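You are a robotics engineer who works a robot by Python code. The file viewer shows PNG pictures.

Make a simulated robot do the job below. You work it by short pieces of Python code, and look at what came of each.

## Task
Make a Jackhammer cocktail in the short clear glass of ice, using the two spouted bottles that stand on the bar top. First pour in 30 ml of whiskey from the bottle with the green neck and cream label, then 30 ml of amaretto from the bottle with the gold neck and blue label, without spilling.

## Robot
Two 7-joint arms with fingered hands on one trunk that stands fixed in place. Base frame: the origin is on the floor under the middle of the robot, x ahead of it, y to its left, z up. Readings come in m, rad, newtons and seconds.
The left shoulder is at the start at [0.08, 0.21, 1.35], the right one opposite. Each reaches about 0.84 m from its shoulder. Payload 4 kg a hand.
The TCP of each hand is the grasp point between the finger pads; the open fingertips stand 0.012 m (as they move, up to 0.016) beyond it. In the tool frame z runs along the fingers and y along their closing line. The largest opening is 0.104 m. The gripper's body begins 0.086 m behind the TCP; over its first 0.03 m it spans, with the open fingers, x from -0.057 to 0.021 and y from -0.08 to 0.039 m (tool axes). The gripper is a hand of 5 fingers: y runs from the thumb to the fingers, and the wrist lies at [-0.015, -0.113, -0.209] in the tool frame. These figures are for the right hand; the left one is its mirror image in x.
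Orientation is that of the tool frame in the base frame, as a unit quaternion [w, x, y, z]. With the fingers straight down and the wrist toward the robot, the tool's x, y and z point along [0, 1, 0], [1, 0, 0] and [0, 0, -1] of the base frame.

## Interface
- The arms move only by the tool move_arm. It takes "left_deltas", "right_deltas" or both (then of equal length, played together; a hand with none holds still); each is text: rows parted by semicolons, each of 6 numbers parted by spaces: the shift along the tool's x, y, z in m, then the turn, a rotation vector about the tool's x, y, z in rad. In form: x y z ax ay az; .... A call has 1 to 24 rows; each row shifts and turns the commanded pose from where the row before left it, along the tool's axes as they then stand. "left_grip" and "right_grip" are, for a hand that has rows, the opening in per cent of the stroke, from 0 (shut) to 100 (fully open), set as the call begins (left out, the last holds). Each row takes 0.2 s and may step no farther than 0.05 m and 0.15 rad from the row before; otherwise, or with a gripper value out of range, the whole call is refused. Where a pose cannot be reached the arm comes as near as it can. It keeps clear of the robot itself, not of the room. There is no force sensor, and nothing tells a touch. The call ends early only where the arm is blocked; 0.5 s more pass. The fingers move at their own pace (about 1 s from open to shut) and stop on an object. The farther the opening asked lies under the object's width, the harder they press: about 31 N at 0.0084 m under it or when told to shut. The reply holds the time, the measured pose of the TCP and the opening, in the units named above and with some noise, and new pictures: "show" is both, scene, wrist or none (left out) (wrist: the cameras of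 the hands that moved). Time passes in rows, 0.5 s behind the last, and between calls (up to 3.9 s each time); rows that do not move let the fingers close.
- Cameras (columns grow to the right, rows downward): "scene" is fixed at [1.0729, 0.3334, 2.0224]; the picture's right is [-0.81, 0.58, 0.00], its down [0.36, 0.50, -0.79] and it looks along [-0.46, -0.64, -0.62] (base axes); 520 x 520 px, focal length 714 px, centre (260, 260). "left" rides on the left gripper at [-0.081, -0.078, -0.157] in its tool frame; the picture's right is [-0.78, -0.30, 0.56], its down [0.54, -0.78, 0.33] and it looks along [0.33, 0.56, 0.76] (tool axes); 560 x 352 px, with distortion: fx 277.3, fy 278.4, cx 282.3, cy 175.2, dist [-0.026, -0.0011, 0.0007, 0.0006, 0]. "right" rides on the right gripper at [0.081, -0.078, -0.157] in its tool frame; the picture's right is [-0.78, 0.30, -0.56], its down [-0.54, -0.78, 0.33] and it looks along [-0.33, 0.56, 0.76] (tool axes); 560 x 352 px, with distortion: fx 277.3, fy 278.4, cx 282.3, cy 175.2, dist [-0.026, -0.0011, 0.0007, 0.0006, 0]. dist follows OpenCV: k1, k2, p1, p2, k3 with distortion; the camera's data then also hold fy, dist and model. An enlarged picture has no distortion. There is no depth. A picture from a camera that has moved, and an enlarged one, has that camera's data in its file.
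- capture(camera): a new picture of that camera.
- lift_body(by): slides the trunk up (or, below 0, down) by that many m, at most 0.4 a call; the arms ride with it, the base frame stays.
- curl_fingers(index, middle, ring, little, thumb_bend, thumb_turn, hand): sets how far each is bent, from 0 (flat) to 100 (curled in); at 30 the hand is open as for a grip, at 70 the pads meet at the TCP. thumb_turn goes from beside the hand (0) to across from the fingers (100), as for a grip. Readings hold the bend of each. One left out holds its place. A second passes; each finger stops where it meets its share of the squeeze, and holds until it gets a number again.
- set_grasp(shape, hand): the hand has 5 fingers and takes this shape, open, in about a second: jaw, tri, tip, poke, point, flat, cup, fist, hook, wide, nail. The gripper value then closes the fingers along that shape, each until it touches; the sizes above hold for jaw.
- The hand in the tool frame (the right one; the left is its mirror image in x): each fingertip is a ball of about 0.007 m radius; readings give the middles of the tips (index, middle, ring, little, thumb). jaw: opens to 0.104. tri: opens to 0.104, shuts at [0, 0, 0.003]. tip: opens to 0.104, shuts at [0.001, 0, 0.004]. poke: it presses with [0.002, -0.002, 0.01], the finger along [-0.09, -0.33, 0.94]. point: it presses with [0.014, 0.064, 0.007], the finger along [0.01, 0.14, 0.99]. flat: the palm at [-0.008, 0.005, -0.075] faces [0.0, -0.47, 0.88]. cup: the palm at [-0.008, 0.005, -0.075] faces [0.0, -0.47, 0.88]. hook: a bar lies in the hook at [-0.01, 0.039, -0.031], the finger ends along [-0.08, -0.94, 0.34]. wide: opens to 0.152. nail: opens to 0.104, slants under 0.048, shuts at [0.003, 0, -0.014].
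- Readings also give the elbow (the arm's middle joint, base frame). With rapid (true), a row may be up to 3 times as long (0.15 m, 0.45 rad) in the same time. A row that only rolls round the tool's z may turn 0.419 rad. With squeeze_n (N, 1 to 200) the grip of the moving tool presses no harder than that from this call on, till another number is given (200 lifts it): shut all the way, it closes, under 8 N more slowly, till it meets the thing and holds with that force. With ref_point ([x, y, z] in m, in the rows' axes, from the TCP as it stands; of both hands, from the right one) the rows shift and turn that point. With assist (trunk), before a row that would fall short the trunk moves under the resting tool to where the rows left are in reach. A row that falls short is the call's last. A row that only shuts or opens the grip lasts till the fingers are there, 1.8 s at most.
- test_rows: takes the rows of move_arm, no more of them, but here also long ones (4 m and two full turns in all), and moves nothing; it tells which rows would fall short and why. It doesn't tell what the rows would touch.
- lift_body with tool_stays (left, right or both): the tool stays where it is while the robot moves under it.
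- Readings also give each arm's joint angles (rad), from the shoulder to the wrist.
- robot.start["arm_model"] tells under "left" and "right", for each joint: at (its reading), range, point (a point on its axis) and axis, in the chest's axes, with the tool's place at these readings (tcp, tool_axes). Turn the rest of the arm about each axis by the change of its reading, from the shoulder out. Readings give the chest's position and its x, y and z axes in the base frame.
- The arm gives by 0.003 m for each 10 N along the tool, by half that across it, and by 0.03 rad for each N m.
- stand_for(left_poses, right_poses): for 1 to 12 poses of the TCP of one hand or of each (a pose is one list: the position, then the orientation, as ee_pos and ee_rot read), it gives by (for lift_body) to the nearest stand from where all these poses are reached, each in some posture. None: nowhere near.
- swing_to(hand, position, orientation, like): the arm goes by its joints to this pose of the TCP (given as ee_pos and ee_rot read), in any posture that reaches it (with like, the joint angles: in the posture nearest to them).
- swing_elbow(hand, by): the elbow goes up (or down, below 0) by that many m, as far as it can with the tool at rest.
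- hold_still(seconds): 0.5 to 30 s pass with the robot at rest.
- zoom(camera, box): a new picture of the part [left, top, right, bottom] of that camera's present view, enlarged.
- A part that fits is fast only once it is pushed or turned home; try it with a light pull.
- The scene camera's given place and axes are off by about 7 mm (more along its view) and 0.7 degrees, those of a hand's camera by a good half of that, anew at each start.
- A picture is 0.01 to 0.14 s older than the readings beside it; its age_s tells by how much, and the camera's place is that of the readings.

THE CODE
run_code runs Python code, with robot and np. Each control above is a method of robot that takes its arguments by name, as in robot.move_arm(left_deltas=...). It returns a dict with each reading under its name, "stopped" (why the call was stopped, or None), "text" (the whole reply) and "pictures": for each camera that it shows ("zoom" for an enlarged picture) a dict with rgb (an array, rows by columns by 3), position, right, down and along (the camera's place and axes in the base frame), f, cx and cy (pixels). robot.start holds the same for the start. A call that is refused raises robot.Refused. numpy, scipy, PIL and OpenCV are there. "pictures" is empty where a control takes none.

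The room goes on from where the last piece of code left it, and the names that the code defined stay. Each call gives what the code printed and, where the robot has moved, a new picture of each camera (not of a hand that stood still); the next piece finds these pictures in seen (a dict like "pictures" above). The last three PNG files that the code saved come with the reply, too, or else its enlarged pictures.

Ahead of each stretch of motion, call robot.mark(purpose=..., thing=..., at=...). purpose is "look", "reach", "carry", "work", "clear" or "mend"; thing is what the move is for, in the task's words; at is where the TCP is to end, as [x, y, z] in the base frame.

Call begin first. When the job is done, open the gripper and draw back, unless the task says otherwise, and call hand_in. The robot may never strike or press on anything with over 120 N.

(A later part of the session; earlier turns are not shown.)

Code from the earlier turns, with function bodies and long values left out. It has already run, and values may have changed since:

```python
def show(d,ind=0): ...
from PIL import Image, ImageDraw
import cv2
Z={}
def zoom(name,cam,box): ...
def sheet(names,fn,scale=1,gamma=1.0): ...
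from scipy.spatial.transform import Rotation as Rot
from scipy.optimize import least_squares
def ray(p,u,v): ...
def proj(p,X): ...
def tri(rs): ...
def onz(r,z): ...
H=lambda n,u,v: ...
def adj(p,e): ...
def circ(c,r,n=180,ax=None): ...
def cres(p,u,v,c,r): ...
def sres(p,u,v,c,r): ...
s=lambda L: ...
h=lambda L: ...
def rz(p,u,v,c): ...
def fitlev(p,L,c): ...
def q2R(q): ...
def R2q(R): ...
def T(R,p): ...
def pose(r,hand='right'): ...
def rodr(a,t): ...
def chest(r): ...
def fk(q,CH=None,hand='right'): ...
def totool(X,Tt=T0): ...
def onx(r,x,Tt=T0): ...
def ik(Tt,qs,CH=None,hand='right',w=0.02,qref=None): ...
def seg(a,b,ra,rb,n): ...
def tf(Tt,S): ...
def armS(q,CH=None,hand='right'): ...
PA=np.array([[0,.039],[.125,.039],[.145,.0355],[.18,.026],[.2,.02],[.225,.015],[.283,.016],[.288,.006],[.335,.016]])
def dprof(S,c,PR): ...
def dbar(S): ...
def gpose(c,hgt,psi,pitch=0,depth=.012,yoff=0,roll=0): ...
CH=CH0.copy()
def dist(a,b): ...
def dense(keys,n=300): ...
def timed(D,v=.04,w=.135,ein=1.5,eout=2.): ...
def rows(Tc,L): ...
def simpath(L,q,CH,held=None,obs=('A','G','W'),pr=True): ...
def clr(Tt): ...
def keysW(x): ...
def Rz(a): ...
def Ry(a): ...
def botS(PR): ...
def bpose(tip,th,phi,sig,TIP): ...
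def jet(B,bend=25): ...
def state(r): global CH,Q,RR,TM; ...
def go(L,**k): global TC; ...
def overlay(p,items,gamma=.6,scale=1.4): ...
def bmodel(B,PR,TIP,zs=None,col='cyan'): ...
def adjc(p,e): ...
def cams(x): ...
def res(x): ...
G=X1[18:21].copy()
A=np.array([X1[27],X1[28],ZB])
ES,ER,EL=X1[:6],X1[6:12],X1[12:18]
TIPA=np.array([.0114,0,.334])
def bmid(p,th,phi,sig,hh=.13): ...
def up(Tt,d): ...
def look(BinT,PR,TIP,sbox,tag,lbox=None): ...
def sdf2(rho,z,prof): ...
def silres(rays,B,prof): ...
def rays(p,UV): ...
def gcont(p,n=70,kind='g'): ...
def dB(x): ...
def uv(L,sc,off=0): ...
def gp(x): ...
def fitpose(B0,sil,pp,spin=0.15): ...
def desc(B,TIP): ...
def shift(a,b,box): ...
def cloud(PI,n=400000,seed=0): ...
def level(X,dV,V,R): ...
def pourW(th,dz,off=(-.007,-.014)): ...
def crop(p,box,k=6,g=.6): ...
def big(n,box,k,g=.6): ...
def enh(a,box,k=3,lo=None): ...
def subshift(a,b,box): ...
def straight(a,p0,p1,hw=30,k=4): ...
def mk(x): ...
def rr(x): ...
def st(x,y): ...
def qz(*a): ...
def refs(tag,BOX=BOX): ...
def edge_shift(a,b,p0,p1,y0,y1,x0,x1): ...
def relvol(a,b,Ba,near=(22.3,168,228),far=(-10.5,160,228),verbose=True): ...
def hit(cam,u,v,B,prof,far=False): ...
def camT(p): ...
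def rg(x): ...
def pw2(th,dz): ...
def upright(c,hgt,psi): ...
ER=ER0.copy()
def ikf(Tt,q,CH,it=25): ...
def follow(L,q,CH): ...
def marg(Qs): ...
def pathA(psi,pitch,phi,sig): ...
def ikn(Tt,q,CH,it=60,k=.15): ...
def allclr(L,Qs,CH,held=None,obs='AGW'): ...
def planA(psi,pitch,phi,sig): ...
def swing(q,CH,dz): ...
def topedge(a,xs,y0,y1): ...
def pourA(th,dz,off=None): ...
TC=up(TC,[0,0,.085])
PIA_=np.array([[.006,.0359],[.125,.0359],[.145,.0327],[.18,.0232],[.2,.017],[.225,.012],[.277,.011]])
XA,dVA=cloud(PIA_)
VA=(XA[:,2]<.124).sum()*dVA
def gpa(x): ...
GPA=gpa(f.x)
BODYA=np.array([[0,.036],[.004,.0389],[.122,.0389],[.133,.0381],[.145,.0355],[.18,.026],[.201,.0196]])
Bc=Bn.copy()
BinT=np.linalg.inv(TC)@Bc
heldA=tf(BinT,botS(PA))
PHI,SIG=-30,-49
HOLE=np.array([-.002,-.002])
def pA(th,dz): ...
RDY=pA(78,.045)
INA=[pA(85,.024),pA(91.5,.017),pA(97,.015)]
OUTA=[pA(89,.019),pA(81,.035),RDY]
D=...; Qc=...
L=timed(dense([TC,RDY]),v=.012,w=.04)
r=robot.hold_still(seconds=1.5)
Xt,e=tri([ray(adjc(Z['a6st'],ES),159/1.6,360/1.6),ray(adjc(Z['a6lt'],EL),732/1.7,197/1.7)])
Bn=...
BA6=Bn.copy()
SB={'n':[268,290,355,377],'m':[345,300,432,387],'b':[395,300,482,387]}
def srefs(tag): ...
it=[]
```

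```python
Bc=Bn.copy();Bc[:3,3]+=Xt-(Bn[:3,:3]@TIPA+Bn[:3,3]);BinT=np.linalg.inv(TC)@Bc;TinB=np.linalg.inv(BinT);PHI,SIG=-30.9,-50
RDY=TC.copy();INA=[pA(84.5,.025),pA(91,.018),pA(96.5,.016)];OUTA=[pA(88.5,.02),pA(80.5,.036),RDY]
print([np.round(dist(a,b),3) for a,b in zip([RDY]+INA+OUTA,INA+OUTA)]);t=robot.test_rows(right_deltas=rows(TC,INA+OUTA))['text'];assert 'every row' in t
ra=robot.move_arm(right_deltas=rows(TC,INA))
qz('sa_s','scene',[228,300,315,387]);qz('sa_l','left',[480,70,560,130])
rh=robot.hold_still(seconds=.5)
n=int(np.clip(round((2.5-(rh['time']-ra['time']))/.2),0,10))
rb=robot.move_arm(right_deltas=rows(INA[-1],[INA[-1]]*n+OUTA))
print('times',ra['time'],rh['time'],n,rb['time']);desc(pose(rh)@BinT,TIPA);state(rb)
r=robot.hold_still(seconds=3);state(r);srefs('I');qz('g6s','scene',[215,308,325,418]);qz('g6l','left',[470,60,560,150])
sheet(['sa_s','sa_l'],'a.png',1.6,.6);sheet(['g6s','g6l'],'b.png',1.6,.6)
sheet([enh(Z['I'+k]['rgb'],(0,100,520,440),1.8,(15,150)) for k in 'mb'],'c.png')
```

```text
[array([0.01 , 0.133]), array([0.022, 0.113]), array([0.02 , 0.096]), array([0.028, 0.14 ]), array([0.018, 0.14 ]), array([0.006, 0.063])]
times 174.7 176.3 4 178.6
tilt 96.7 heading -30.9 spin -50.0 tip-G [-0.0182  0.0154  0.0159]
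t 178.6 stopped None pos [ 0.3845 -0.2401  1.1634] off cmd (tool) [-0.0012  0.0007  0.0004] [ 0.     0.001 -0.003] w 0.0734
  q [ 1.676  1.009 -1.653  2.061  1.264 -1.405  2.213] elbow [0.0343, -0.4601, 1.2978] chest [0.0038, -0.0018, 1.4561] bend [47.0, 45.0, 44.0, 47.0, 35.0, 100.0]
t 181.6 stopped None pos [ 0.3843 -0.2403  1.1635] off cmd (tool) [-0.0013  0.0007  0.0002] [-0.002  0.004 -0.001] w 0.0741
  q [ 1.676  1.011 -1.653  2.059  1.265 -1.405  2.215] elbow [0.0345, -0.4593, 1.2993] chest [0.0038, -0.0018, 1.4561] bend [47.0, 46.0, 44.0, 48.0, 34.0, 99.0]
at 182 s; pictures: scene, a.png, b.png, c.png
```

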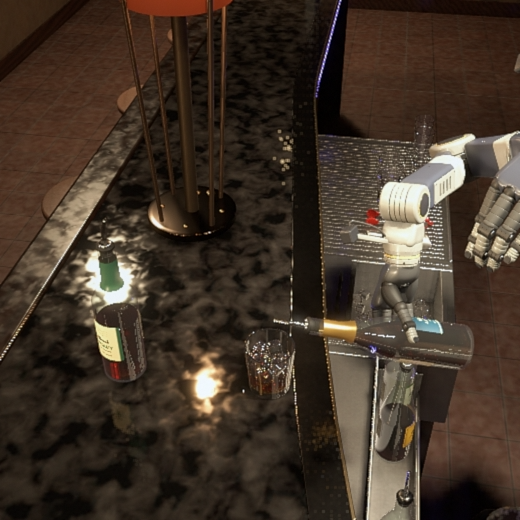

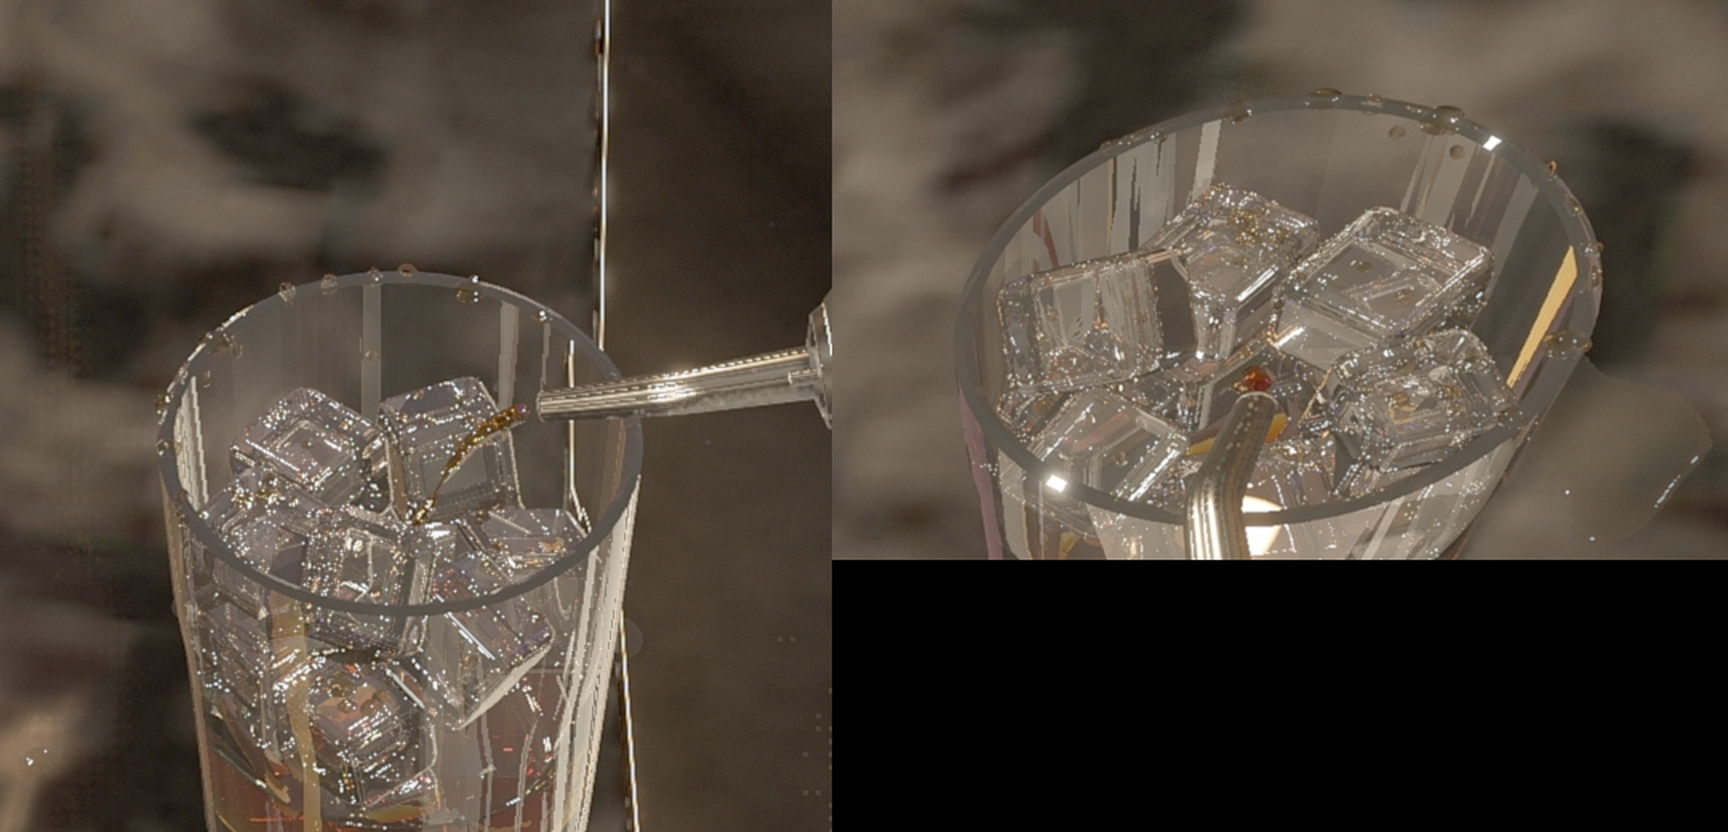

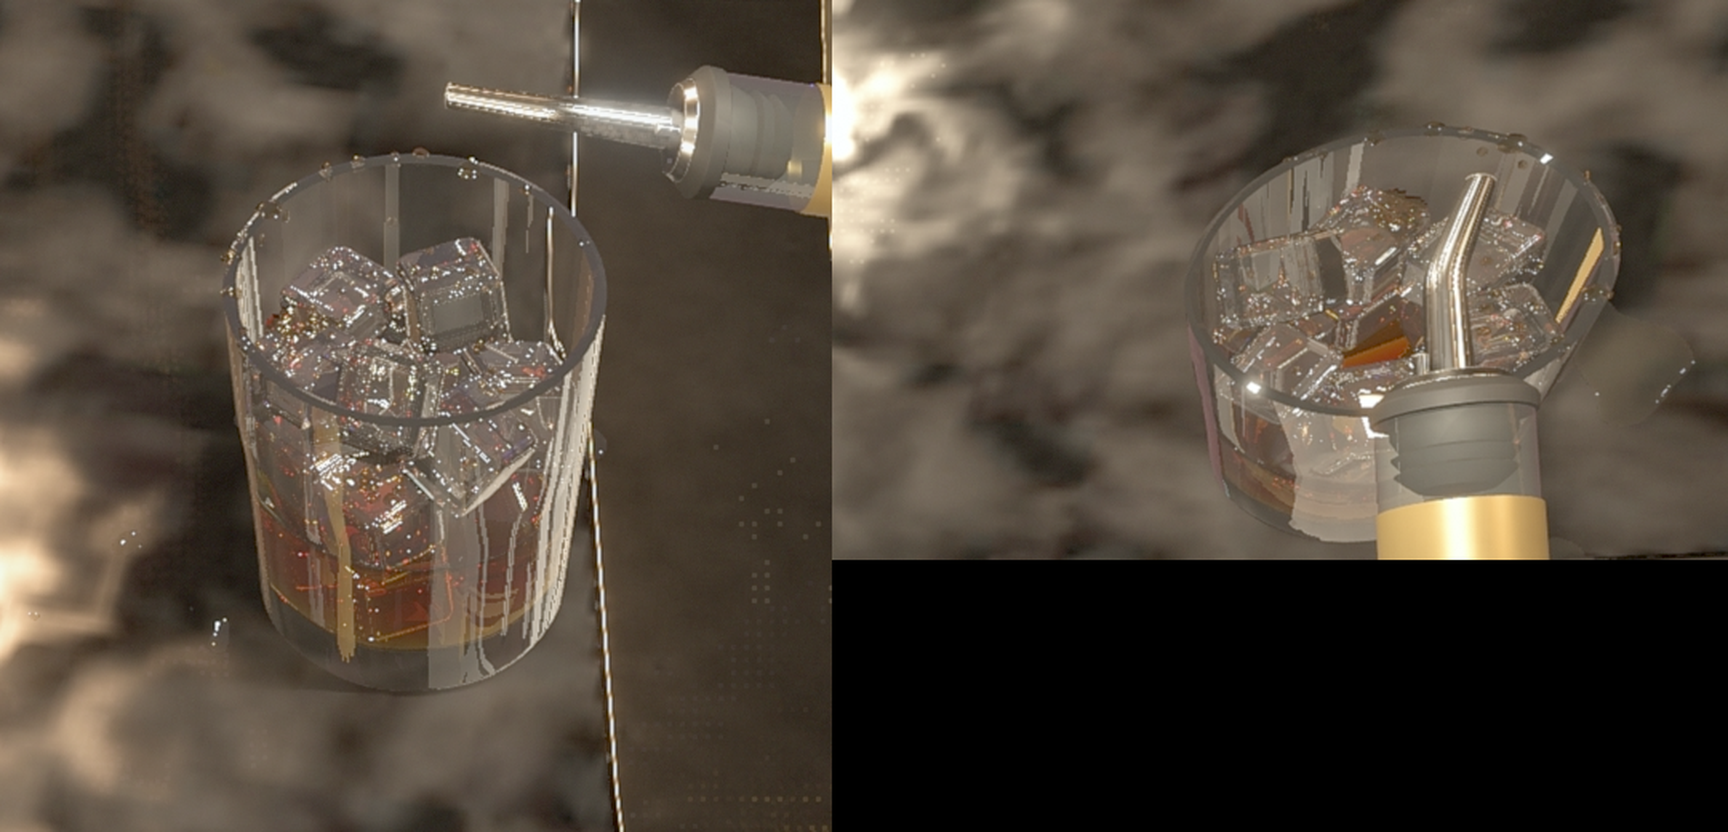

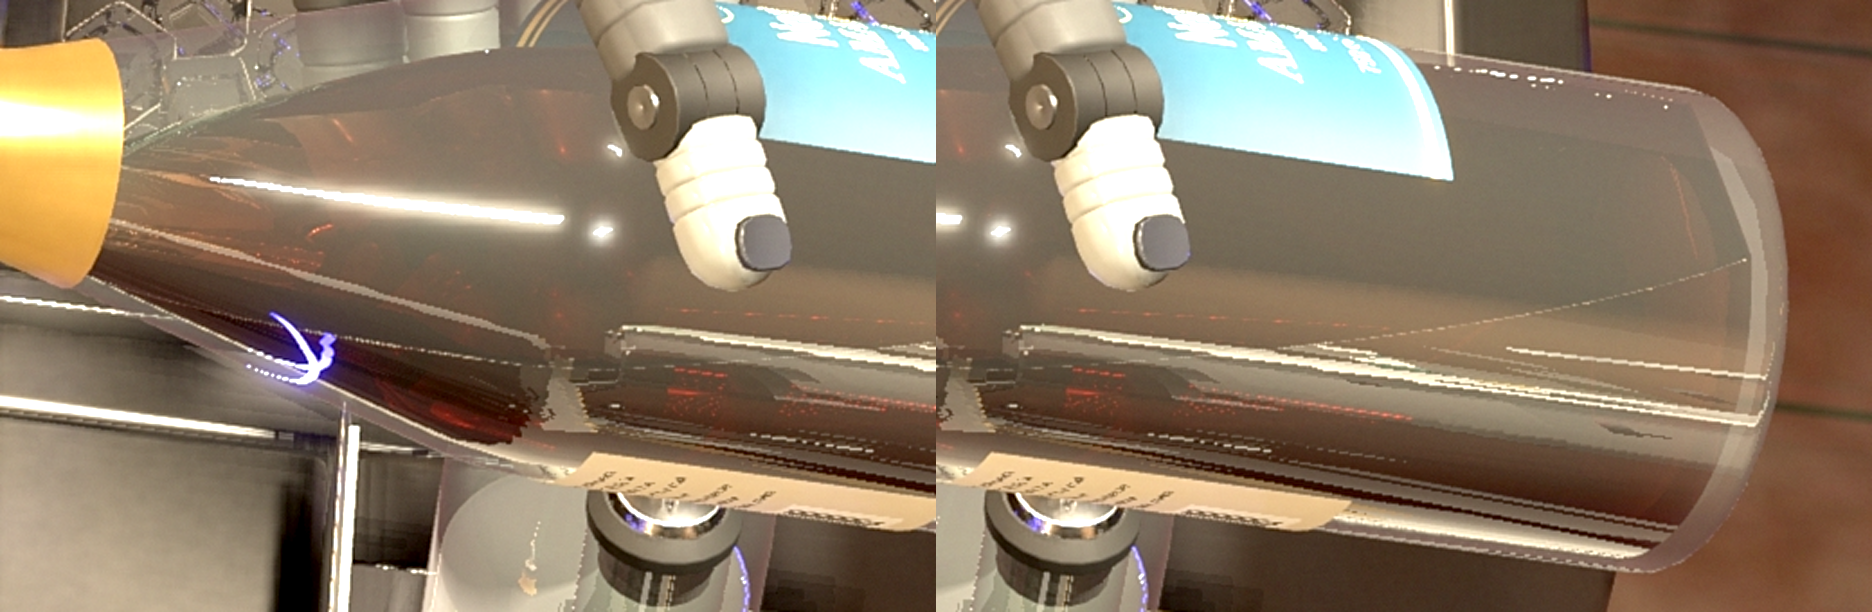

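```python
def hitS(cam,u,v,B,prof,far=False):
    c=dict(cam);o,d=ray(cam,u,v);t0=(B[:3,3]+B[:3,2]*.12-o)@d;c['position']=o+d*(t0-.19);return hit(c,u,v,B,prof,far)[0]
def relpose(a,b,Ba,FE):
    Pb=[];SH=[]
    for k,c,(u,v),prof,bx in FE:
        cam=adjc(Z[a+k],{'s':ES,'l':EL,'r':ER}[c]);Pb.append(hitS(cam,u,v,Ba,prof) if c!='r' else hit(cam,u,v,Ba,prof)[0]);s_,sc=subshift(Z[a+k]['rgb'],Z[b+k]['rgb'],bx);SH.append(s_);print(k,(u,v),Pb[-1].round(3),s_.round(2),sc)
    mk=lambda x:Ba@T(np.eye(3),[0,0,.11])@T(Rot.from_rotvec(x[3:]).as_matrix(),x[:3])@T(np.eye(3),[0,0,-.11])
    def rr(x):
        B=mk(x);o=[]
        for (k,c,_,_,_),P,s_ in zip(FE,Pb,SH):
            cam=adjc(Z[a+k],{'s':ES,'l':EL,'r':ER}[c]);o.append((proj(cam,B[:3,:3]@P+B[:3,3])[0]-proj(cam,Ba[:3,:3]@P+Ba[:3,3])[0]-s_)/.4)
        return np.r_[np.concatenate(o),x[:3]/.002,x[3:]/.05]
    f=least_squares(rr,np.zeros(6),x_scale=.001,loss='soft_l1');print('rel',f.x,f.fun.round(1));return mk(f.x)
sheet(['Hn','Hm','Hb'],'a.png',1.2,.6);sheet(['Hl','Il'],'b.png',1.5,.6)
```

```text
at 182 s; pictures: a.png, b.png
```

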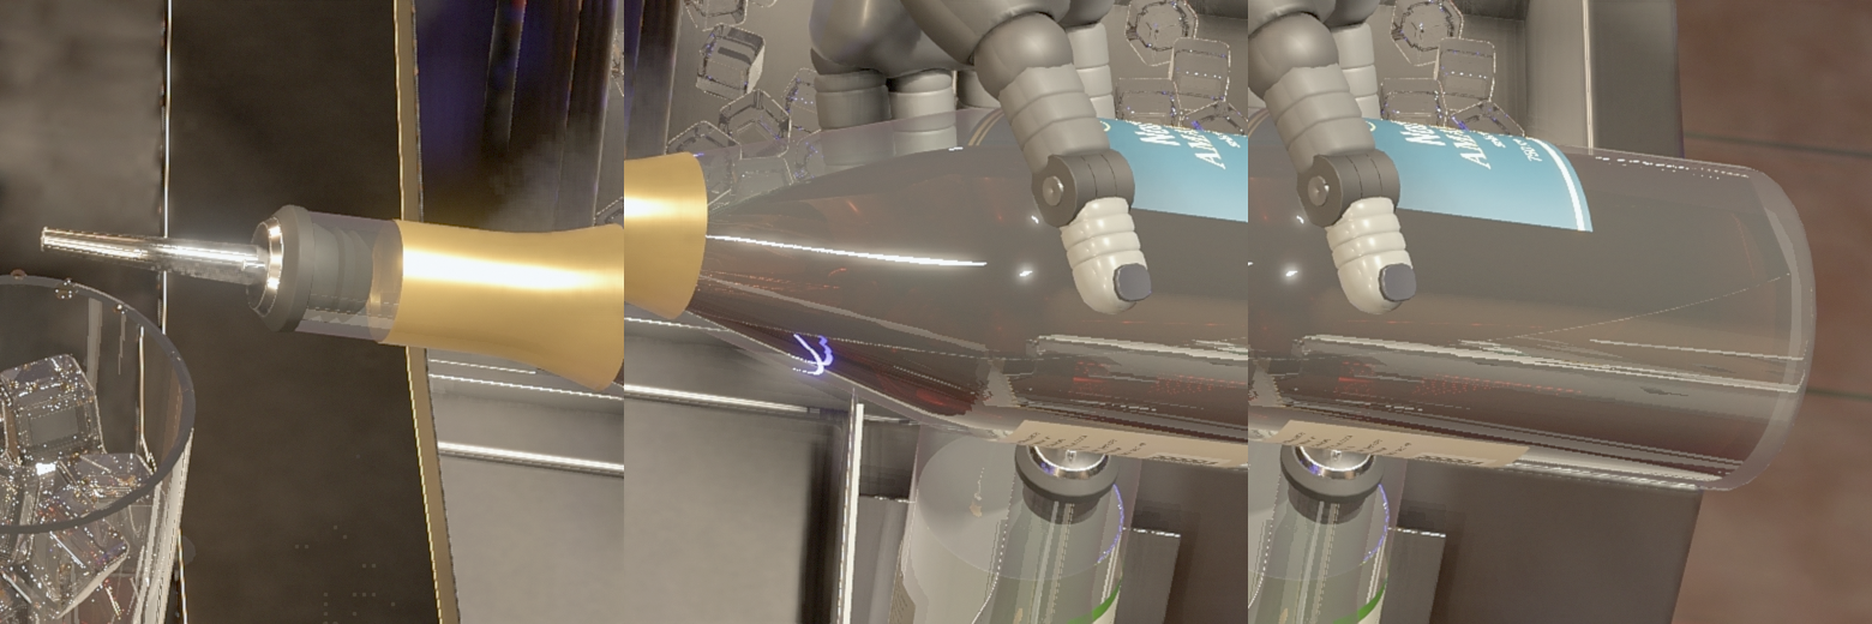

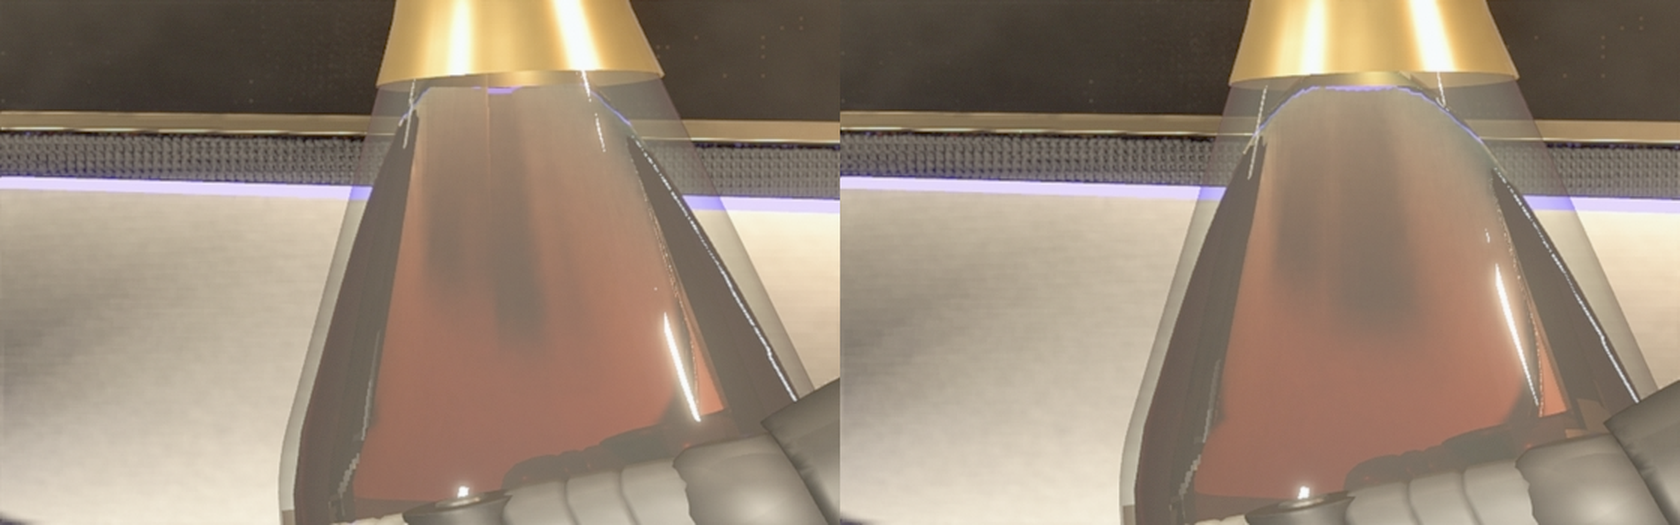

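```python
COL=np.array([[.275,.014],[.286,.013]])
FE=[('n','s',(222,225),COL,(205,168,262,280)),('n','s',(333,190),GPA,(320,178,346,200)),('n','s',(322,282),GPA,(308,272,338,294)),('m','s',(57,131),GPA,(40,122,72,150)),('m','s',(45,262),GPA,(25,245,62,272)),
('b','s',(284,190),BODYA,(262,170,296,200)),('b','s',(234,374),BODYA,(210,366,245,394)),('b','s',(425,146),BODYA,(410,132,458,175)),('b','s',(410,403),BODYA,(385,385,440,415)),('l','l',(254,52),GPA,(244,35,275,62)),('l','l',(440,48),GPA,(422,32,448,58))]
BI=relpose('H','I',BA6,FE);desc(BA6,TIPA);desc(BI,TIPA)
def levelpts(B,V):
    lv,_=level(XA,dVA,V,B[:3,:3]);pp=[]
    for z in np.arange(.012,.185,.002):
        c=circ([0,0,z],np.interp(z,PIA_[:,0],PIA_[:,1]),1440);hh=c@B[2,:3]-lv;i=np.where(hh*np.roll(hh,1)<0)[0]
        if len(i)==2: c=c[i];pp.append(c[np.argmax((c@B[:3,:3].T)@[.5,.85,0])])
    return np.array(pp)
def trace(tag,B,V,w=5):
    out=[];pp=levelpts(B,V);ims={}
    for k,(z0,z1) in(('m',(.085,.185)),('b',(.012,.085))):
        cam=adjc(Z[tag+k],ES);g=cv2.cvtColor(Z[tag+k]['rgb'],cv2.COLOR_RGB2GRAY).astype(np.float32);ims[k]=enh(Z[tag+k]['rgb'],(0,0,520,520),1.8,(15,150))
        P=pp[(pp[:,2]>=z0)&(pp[:,2]<z1)];U=proj(cam,P@B[:3,:3].T+B[:3,3]);sl=np.gradient(U[:,1])/np.gradient(U[:,0])
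        for (u,v),m in zip(U,sl):
            ys=np.arange(-w,w,.1);xs=np.arange(-4,4.1,1);X_,Y_=np.meshgrid(xs,ys)
            f=lambda dy:cv2.remap(g,(u-.5+X_).astype(np.float32),(v-.5+Y_+dy+m*X_).astype(np.float32),cv2.INTER_CUBIC).mean(1)
            p=f(0)-np.maximum(f(-1.8),f(1.8));i=p.argmax()
            if p[i]>2.5 and f(0)[i]<140:
                out.append(hitS(cam,u,v+ys[i],B,PIA_));cv2.circle(ims[k],(int(u*1.8),int((v+ys[i])*1.8)),2,(0,255,0),-1)
    return np.array(out),np.concatenate([ims['m'][400:680],ims['b'][360:640]],1)
def vol(P,B):
    hh=P@B[2,:3];f=least_squares(lambda x:(x[0]+x[1]*(P[:,2]-.11)-hh)/.0001,[np.median(hh),0],loss='cauchy',x_scale=[1e-4,1e-3])
    u=B[2,:3]-np.array([0,0,f.x[1]]);V=((XA@u)<f.x[0]-f.x[1]*.11).sum()*dVA
    print('n',len(P),'inliers',(abs(f.fun)<2).sum(),'slope deg %.2f'%np.degrees(f.x[1]),'V %.1f'%V,'V without slope %.1f'%(((XA@B[2,:3])<f.x[0]).sum()*dVA));return V
PH,i1=trace('H',BA6,VA-2);PI_,i2=trace('I',BI,VA-20);VH=vol(PH,BA6);VI=vol(PI_,BI);print('poured',VH-VI)
Image.fromarray(np.concatenate([i1,i2],0)).save('a.png')
```

```text
n (222, 225) [-0.011  0.001  0.286] [ -0.59 -11.85] 0.975
n (333, 190) [-0.006 -0.012  0.254] [ 0.08 -9.27] 0.971
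n (322, 282) [-0.004  0.013  0.254] [-2.24 -9.74] 0.982
m (57, 131) [-0.007 -0.018  0.202] [ 0.   -4.96] 0.936
m (45, 262) [-0.008  0.018  0.201] [-0.14 -0.07] 0.843
b (284, 190) [-0.033 -0.02   0.056] [0.6  7.16] 0.989
b (234, 374) [-0.021  0.033  0.059] [-2.87  5.76] 0.791
b (425, 146) [-0.012 -0.037  0.004] [2.3 9.8] 0.94
b (410, 403) [-0.017  0.035  0.003] [1.27 8.46] 0.727
l (254, 52) [-0.016  0.01   0.204] [ 8.56 -1.44] 0.989
l (440, 48) [ 0.012 -0.015  0.203] [10.17  0.96] 0.992
rel [ 0.0001  0.0005 -0.      0.0205  0.0114  0.0002] [ -0.7   0.1   0.    0.5   1.6   0.8   1.   -0.   -5.1 -13.4  -0.6  -3.2   0.1  -1.1   1.4   0.1  -8.5   2.9   0.1  -0.2  -0.5   1.4   0.1   0.3  -0.    0.4
   0.2   0. ]
tilt 76.9 heading -30.9 spin -50.2 tip-G [-0.0092 -0.003   0.0452]
tilt 76.4 heading -32.2 spin -49.9 tip-G [-0.0121 -0.0067  0.0465]
n 77 inliers 46 slope deg 0.67 V 478.4 V without slope 479.1
n 76 inliers 44 slope deg 0.73 V 462.4 V without slope 463.3
poured 15.912627755599999
at 182 s; pictures: a.png
```

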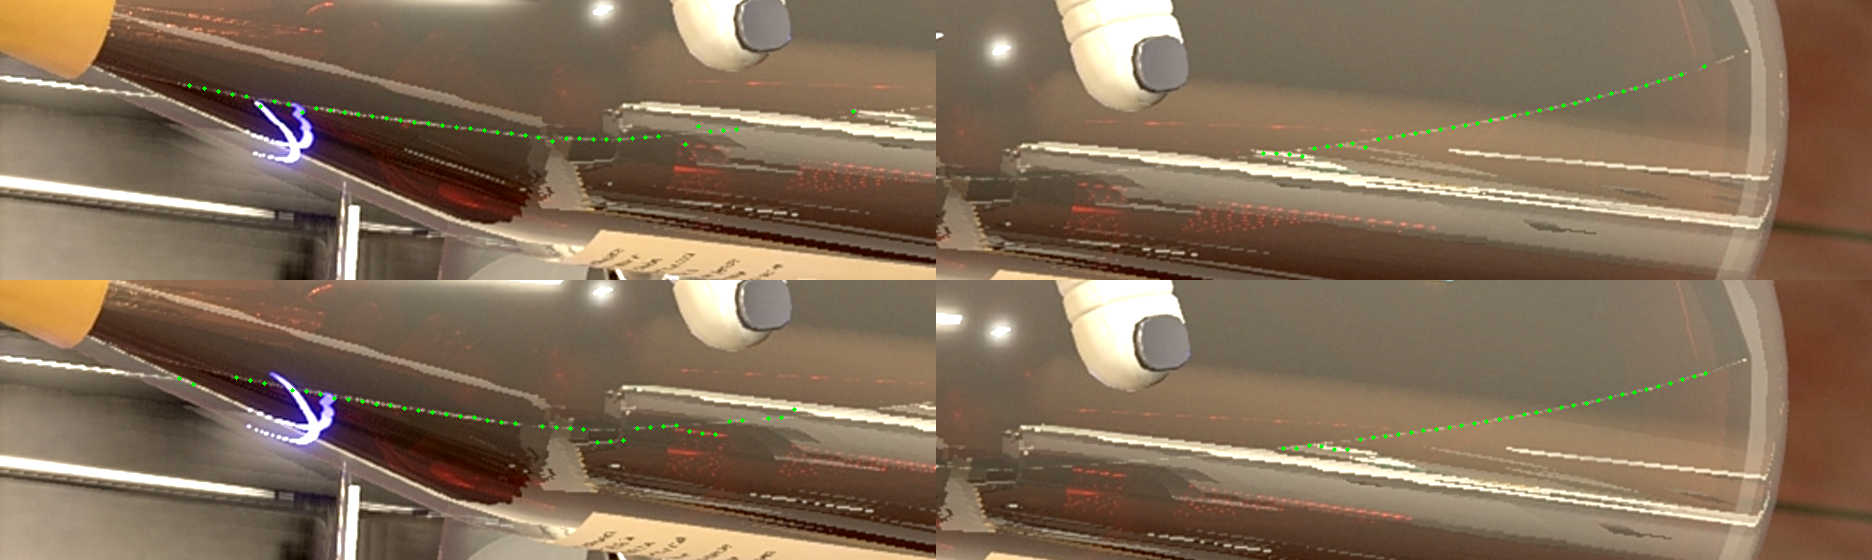

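```python
FE2=[FE[i] for i in(0,1,2,3,5,9,10)]
def silshift(a,b,Ba,Bb):
    o=[]
    for k,zs in(('n',(.21,.222,.235,.248)),('m',(.135,.15,.165,.18,.19)),('b',(.012,.025,.04,.06,.075,.09,.105))):
        cam=adjc(Z[a+k],ES)
        for z in zs:
            rr_=np.interp(z,np.r_[BODYA[:,0],GPA[1:,0]],np.r_[BODYA[:,1],GPA[1:,1]])
            for sgn in(-1,1):
                def e(B,z):
                    c=B[:3,3]+B[:3,2]*z;n=np.cross(c-cam['position'],B[:3,2]);n/=np.linalg.norm(n);n*=np.sign(n@cam['down'])*sgn;return proj(cam,c+n*np.interp(z,np.r_[BODYA[:,0],GPA[1:,0]],np.r_[BODYA[:,1],GPA[1:,1]]))[0]
                pa,pa2,pb=e(Ba,z),e(Ba,z-.003),e(Bb,z);d=(pa2-pa)/np.linalg.norm(pa2-pa);n=np.array([-d[1],d[0]]);pred=(pb-pa)@n
                def prof(im,ys):
                    s_,t_=np.meshgrid(np.arange(-14,14,1.),ys);mp=pa-.5+s_[...,None]*d+t_[...,None]*n
                    return np.diff(cv2.remap(im.astype(np.float32),mp[...,0].astype(np.float32),mp[...,1].astype(np.float32),cv2.INTER_CUBIC).mean(1),axis=0)
                ys=np.arange(-6,6,.25);A_=prof(Z[a+k]['rgb'],ys);sh=np.arange(pred-2.5,pred+2.5,.05);sc=[]
                for s_ in sh: B_=prof(Z[b+k]['rgb'],ys+s_);sc.append((A_*B_).sum()/np.sqrt((A_**2).sum()*(B_**2).sum()))
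                o.append((z,sgn,sh[np.argmax(sc)]-pred,max(sc)))
    o=np.array(o);return o[o[:,3]>.85]
def gauge(a,b,Ba,Va,Vb):
    Bb=relpose(a,b,Ba,FE2);o=silshift(a,b,Ba,Bb);print(o.round(2).T)
    f=least_squares(lambda x:(x[0]+x[1]*(o[:,0]-.11)-o[:,2])/.2,[0,0],loss='soft_l1');print('outline offset px',f.x)
    cam=adjc(Z[a+'m'],ES);pxm=cam['f']/((Bb[:3,3]+Bb[:3,2]*.11-cam['position'])@cam['along']);dn=Bb[:3,:3].T@cam['down'];dn[2]=0
    Bb=Bb@T(np.eye(3),[0,0,.11])@T(Rot.from_rotvec(np.cross([0,0,1],dn)*f.x[1]/pxm).as_matrix(),dn*f.x[0]/pxm)@T(np.eye(3),[0,0,-.11])
    Pa,_=trace(a,Ba,Va);Pb,im=trace(b,Bb,Vb);va,vb=vol(Pa,Ba),vol(Pb,Bb)
    ha,hb=Pa@Ba[2,:3],Pb@Bb[2,:3]
    for z0,z1 in((.012,.04),(.04,.07),(.11,.135),(.135,.165)):
        print('  z',z0,z1,'h',np.median(ha[(Pa[:,2]>z0)&(Pa[:,2]<z1)]).round(5),np.median(hb[(Pb[:,2]>z0)&(Pb[:,2]<z1)]).round(5))
    print('poured',va-vb);return Bb,va-vb,im
BI,V1A,_=gauge('H','I',BA6,VA-2,VA-18);desc(BI,TIPA)
cs=adjc(Z['sa_s'],ES);cl=adjc(Z['sa_l'],EL);tp=tri([ray(cs,540/1.6,406/1.6),ray(cl,(1257-832)/1.6,398/1.6)]);print('tip in pour',tp[0]-G,tp[1])
```

```text
n (222, 225) [-0.011  0.001  0.286] [ -0.59 -11.85] 0.975
n (333, 190) [-0.006 -0.012  0.254] [ 0.08 -9.27] 0.971
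n (322, 282) [-0.004  0.013  0.254] [-2.24 -9.74] 0.982
m (57, 131) [-0.007 -0.018  0.202] [ 0.   -4.96] 0.936
b (284, 190) [-0.033 -0.02   0.056] [0.6  7.16] 0.989
l (254, 52) [-0.016  0.01   0.204] [ 8.56 -1.44] 0.989
l (440, 48) [ 0.012 -0.015  0.203] [10.17  0.96] 0.992
rel [ 0.0002  0.0004  0.      0.0207  0.0109 -0.0121] [-1.1  0.1  0.1  0.1  0.8  0.1  1.2 -0.2 -0.6 -0.  -0.  -0.7  0.1  0.4  0.1  0.2  0.   0.4  0.2 -0.2]
[[ 0.21  0.21  0.22  0.22  0.24  0.24  0.25  0.25  0.14  0.15  0.15  0.16  0.18  0.01  0.02  0.04  0.06  0.06  0.08  0.08  0.09  0.1 ]
 [-1.    1.   -1.    1.   -1.    1.   -1.    1.    1.   -1.    1.   -1.    1.   -1.   -1.   -1.   -1.    1.   -1.    1.   -1.   -1.  ]
 [ 0.05  0.3  -0.5  -0.15  0.1  -0.05  0.    0.    0.05 -0.05  0.35  0.1   0.1   0.05 -0.   -0.   -0.    0.15 -0.05  0.15  0.15 -1.75]
 [ 0.98  0.87  0.97  0.97  1.    0.99  1.    1.    0.94  1.    0.98  0.99  0.93  0.97  1.    0.99  0.92  0.91  0.91  0.98  0.97  0.99]]
outline offset px [ 0.0351 -0.1696]
n 77 inliers 46 slope deg 0.67 V 478.4 V without slope 479.1
n 76 inliers 47 slope deg 0.72 V 460.9 V without slope 462.1
  z 0.012 0.04 h 0.03305 0.03238
  z 0.04 0.07 h 0.03327 0.03265
  z 0.11 0.135 h 0.03408 0.03341
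  z 0.135 0.165 h 0.03533 0.03486
poured 17.414478048600017
tilt 76.4 heading -32.2 spin -50.6 tip-G [-0.0121 -0.0068  0.0468]
tip in pour [-0.0181  0.0147  0.0107] [0.0011 0.0011]
at 182 s; pictures: none, as the robot has not moved
```

```python
cor=np.array([.002,.0025,.002])
Ls=[up(t,cor) for t in INA+[INA[-1]]*12+[pA(93.5,.017),pA(85.5,.024),pA(79.5,.04)]]+[RDY]
print([np.round(dist(a,b),3) for a,b in zip([RDY]+Ls,Ls)][-6:]);t=robot.test_rows(right_deltas=rows(TC,Ls))['text'];assert 'every row' in t
t_=RR['time'];rb=robot.move_arm(right_deltas=rows(TC,Ls));state(rb);print(rb['time']-t_)
r=robot.hold_still(seconds=3);state(r);srefs('J');qz('g7s','scene',[215,308,325,418]);qz('g7l','left',[470,60,560,150])
sheet(['g7s','g7l'],'b.png',1.6,.6)
FE2=[FE[i] for i in(0,1,2,3,5,9,10)]
BJ,V2A,im=gauge('H','J',BA6,VA-2,VA-32);desc(BJ,TIPA);Image.fromarray(im).save('a.png')
```

```text
[array([0., 0.]), array([0., 0.]), array([0.011, 0.052]), array([0.028, 0.14 ]), array([0.007, 0.105]), array([0.01 , 0.046])]
t 185.9 stopped None pos [ 0.3838 -0.2408  1.1651] off cmd (tool) [-0.0014 -0.0004 -0.0012] [ 0.005 -0.004 -0.002] w 0.0741
  q [ 1.67   1.011 -1.642  2.054  1.276 -1.414  2.206] elbow [0.0338, -0.4639, 1.2952] chest [0.0032, -0.0029, 1.4547] bend [47.0, 45.0, 44.0, 48.0, 35.0, 100.0]
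4.300000000000011
t 189.2 stopped None pos [ 0.386  -0.2412  1.1639] off cmd (tool) [ 0.0006  0.0008 -0.0002] [ 0.002 -0.005  0.   ] w 0.0741
  q [ 1.669  1.009 -1.644  2.054  1.274 -1.414  2.208] elbow [0.0338, -0.4639, 1.2952] chest [0.0037, -0.0029, 1.4546] bend [47.0, 45.0, 44.0, 48.0, 35.0, 100.0]
n (222, 225) [-0.011  0.001  0.286] [ -3.38 -19.58] 0.952
n (333, 190) [-0.006 -0.012  0.254] [ -0.43 -14.22] 0.927
n (322, 282) [-0.004  0.013  0.254] [ -5.46 -15.64] 0.966
m (57, 131) [-0.007 -0.018  0.202] [-1.99 -7.65] 0.912
b (284, 190) [-0.033 -0.02   0.056] [-0.61 13.16] 0.982
l (254, 52) [-0.016  0.01   0.204] [16.71 -3.16] 0.983
l (440, 48) [ 0.012 -0.015  0.203] [19.1   2.04] 0.988
rel [ 0.0007  0.0011  0.0001  0.0356  0.0242 -0.0178] [-0.4  0.6 -2.7 -1.4  1.5 -0.1  3.   0.3 -0.7 -0.  -0.4 -0.3  0.2  0.4  0.3  0.6  0.1  0.7  0.5 -0.4]
[[ 0.21  0.22  0.22  0.24  0.24  0.25  0.25  0.15  0.16  0.18  0.01  0.02  0.04  0.06  0.08  0.08  0.09  0.1 ]
 [-1.   -1.    1.   -1.    1.   -1.    1.   -1.   -1.    1.   -1.   -1.   -1.    1.   -1.    1.   -1.   -1.  ]
 [ 0.05  0.45  0.1   0.4   0.45  0.1  -0.05  0.05  0.15  0.55  0.5   0.45  0.55  0.55  0.3   0.8   0.5  -2.05]
 [ 0.95  0.95  0.91  0.99  0.91  0.98  0.99  0.99  0.98  0.94  0.95  0.95  0.98  0.91  0.88  0.96  0.95  0.94]]
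outline offset px [ 0.3698 -1.5552]
n 77 inliers 46 slope deg 0.67 V 478.4 V without slope 479.1
n 78 inliers 44 slope deg 0.81 V 446.8 V without slope 448.1
  z 0.012 0.04 h 0.03305 0.03139
  z 0.04 0.07 h 0.03327 0.03172
  z 0.11 0.135 h 0.03408 0.03249
  z 0.135 0.165 h 0.03533 0.03405
poured 31.545841503199995
tilt 76.2 heading -33.3 spin -50.6 tip-G [-0.0145 -0.0105  0.0466]
at 189 s; pictures: scene, b.png, a.png
```

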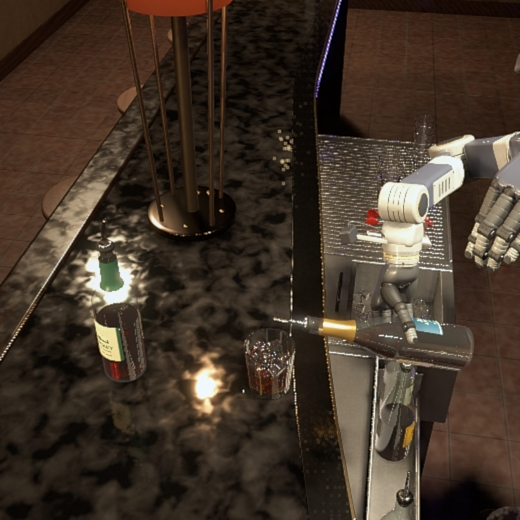

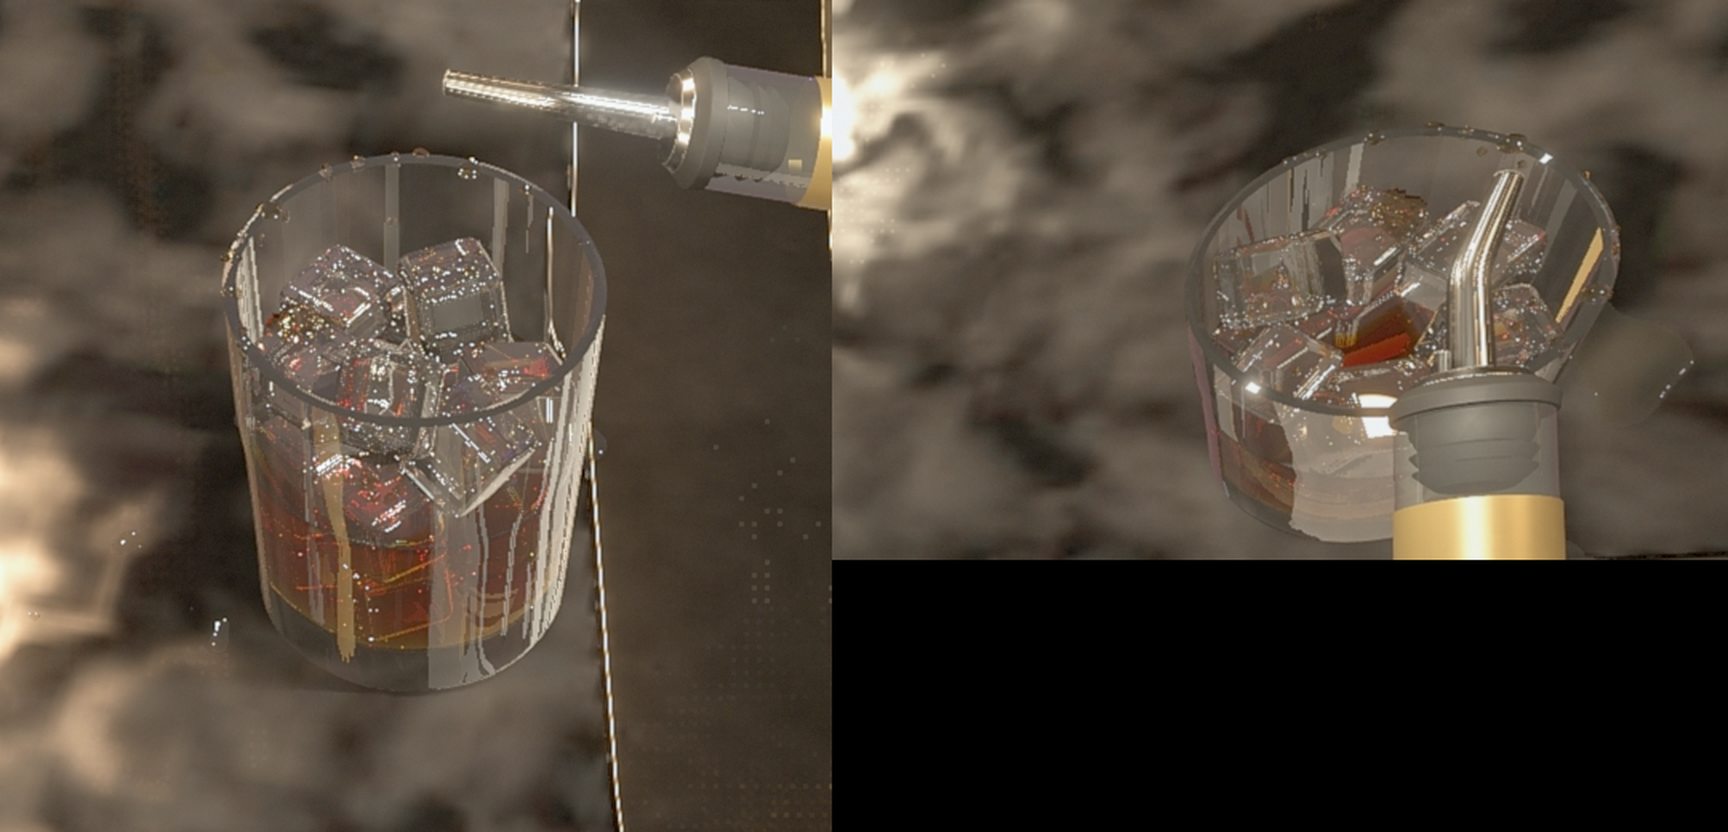

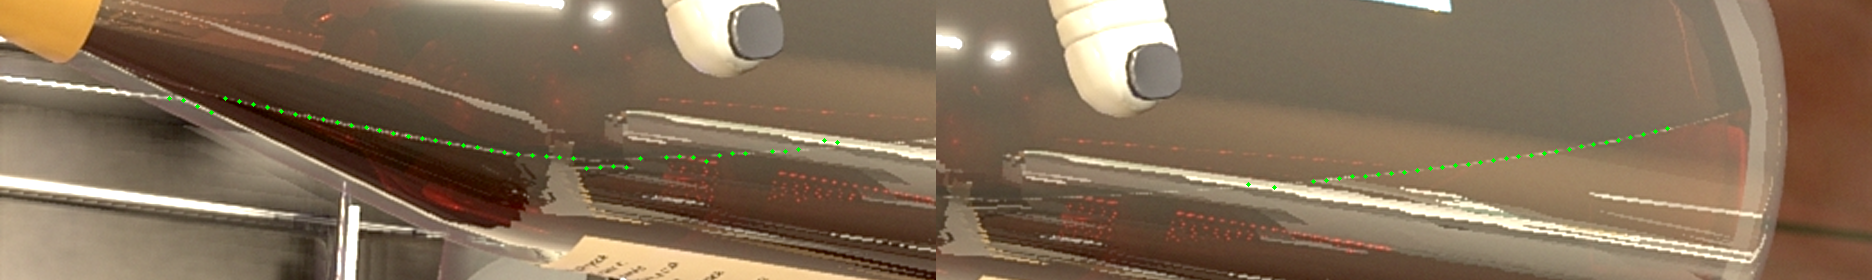

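```python
BinT=np.linalg.inv(TC)@BJ;TinB=np.linalg.inv(BinT);heldA=tf(BinT,botS(PA));print(BinT)
Bh,spn=upright(A,.10,-20);print(spn%360)
kr=[TC,bmid([.425,-.37,1.25],50,-38,-57,.11)@TinB,bmid([.505,-.49,1.29],22,-52,-70,.11)@TinB,Bh@TinB]
kr.insert(1,up(pourA(70,.09),[0,0,0]))
LR=timed(dense(kr),v=.028,w=.11,eout=3)
Qc,e=follow(LR,Q,CH);wst=allclr(LR,Qc,CH,heldA,'GW');print(len(LR),e,Qc[-1].round(2),marg(Qc).round(2),wst)
t=robot.test_rows(right_deltas=rows(TC,LR))['text'];print(t);assert 'every row' in t and min(wst.values())>.03
robot.mark(purpose='carry',thing='amaretto bottle back to its place',at=[float(v) for v in (upright(A,0,-20)[0]@TinB)[:3,3]])
r=go(LR);print(r['right_fingertips'])
qz('a8t','scene',[150,100,250,200]);qz('a8b','scene',[148,195,258,305]);qz('a8n','right',[0,0,290,185]);qz('a8r','right',[0,0,560,352])
sheet(['a8t','a8b'],'a.png',1.6,.6);sheet(['a8n','a8r'],'b.png',1.7,.6)
```

```text
[[-0.1437  0.2435  0.9592 -0.1156]
 [ 0.914   0.4042  0.0343 -0.0083]
 [-0.3794  0.8817 -0.2806  0.0212]
 [ 0.      0.      0.      1.    ]]
226.71852878954158
20 0.00019267978077893116 [ 1.31  1.15 -1.56  1.5  -0.21 -1.21  2.88] [0.14 0.92 0.94 0.44 1.6  0.6  0.12] {'hG': 0.077, 'aG': 0.137, 'bG': 0.041, 'hW': 0.118, 'aW': 0.288, 'bW': 0.112, 'bar': 0.079, 'low': 0.078, 'bbar': 0.085, 'blow': 0.083}
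every row is in reach
right fingertips at the last pose, as now bent (base frame): [[0.571, -0.617, 1.301], [0.568, -0.617, 1.284], [0.557, -0.617, 1.27], [0.543, -0.609, 1.254], [0.597, -0.541, 1.292]]
t 194.3 stopped None pos [ 0.578  -0.5808  1.294 ] off cmd (tool) [ 0.0007 -0.     -0.0005] [ 0.007 -0.001 -0.007] w 0.0723
  q [ 1.299  0.949 -1.339  1.531 -0.344 -1.162  2.665] elbow [0.1246, -0.4464, 1.2756] chest [0.0048, -0.005, 1.4546] bend [48.0, 47.0, 46.0, 50.0, 35.0, 99.0]
[[0.0064, 0.0353, 0.0041], [-0.0125, 0.0365, 0.0063], [-0.027, 0.0388, -0.0001], [-0.0483, 0.0353, -0.0117], [-0.0008, -0.0454, 0.0048]]
at 194 s; pictures: scene, right, a.png, b.png
```

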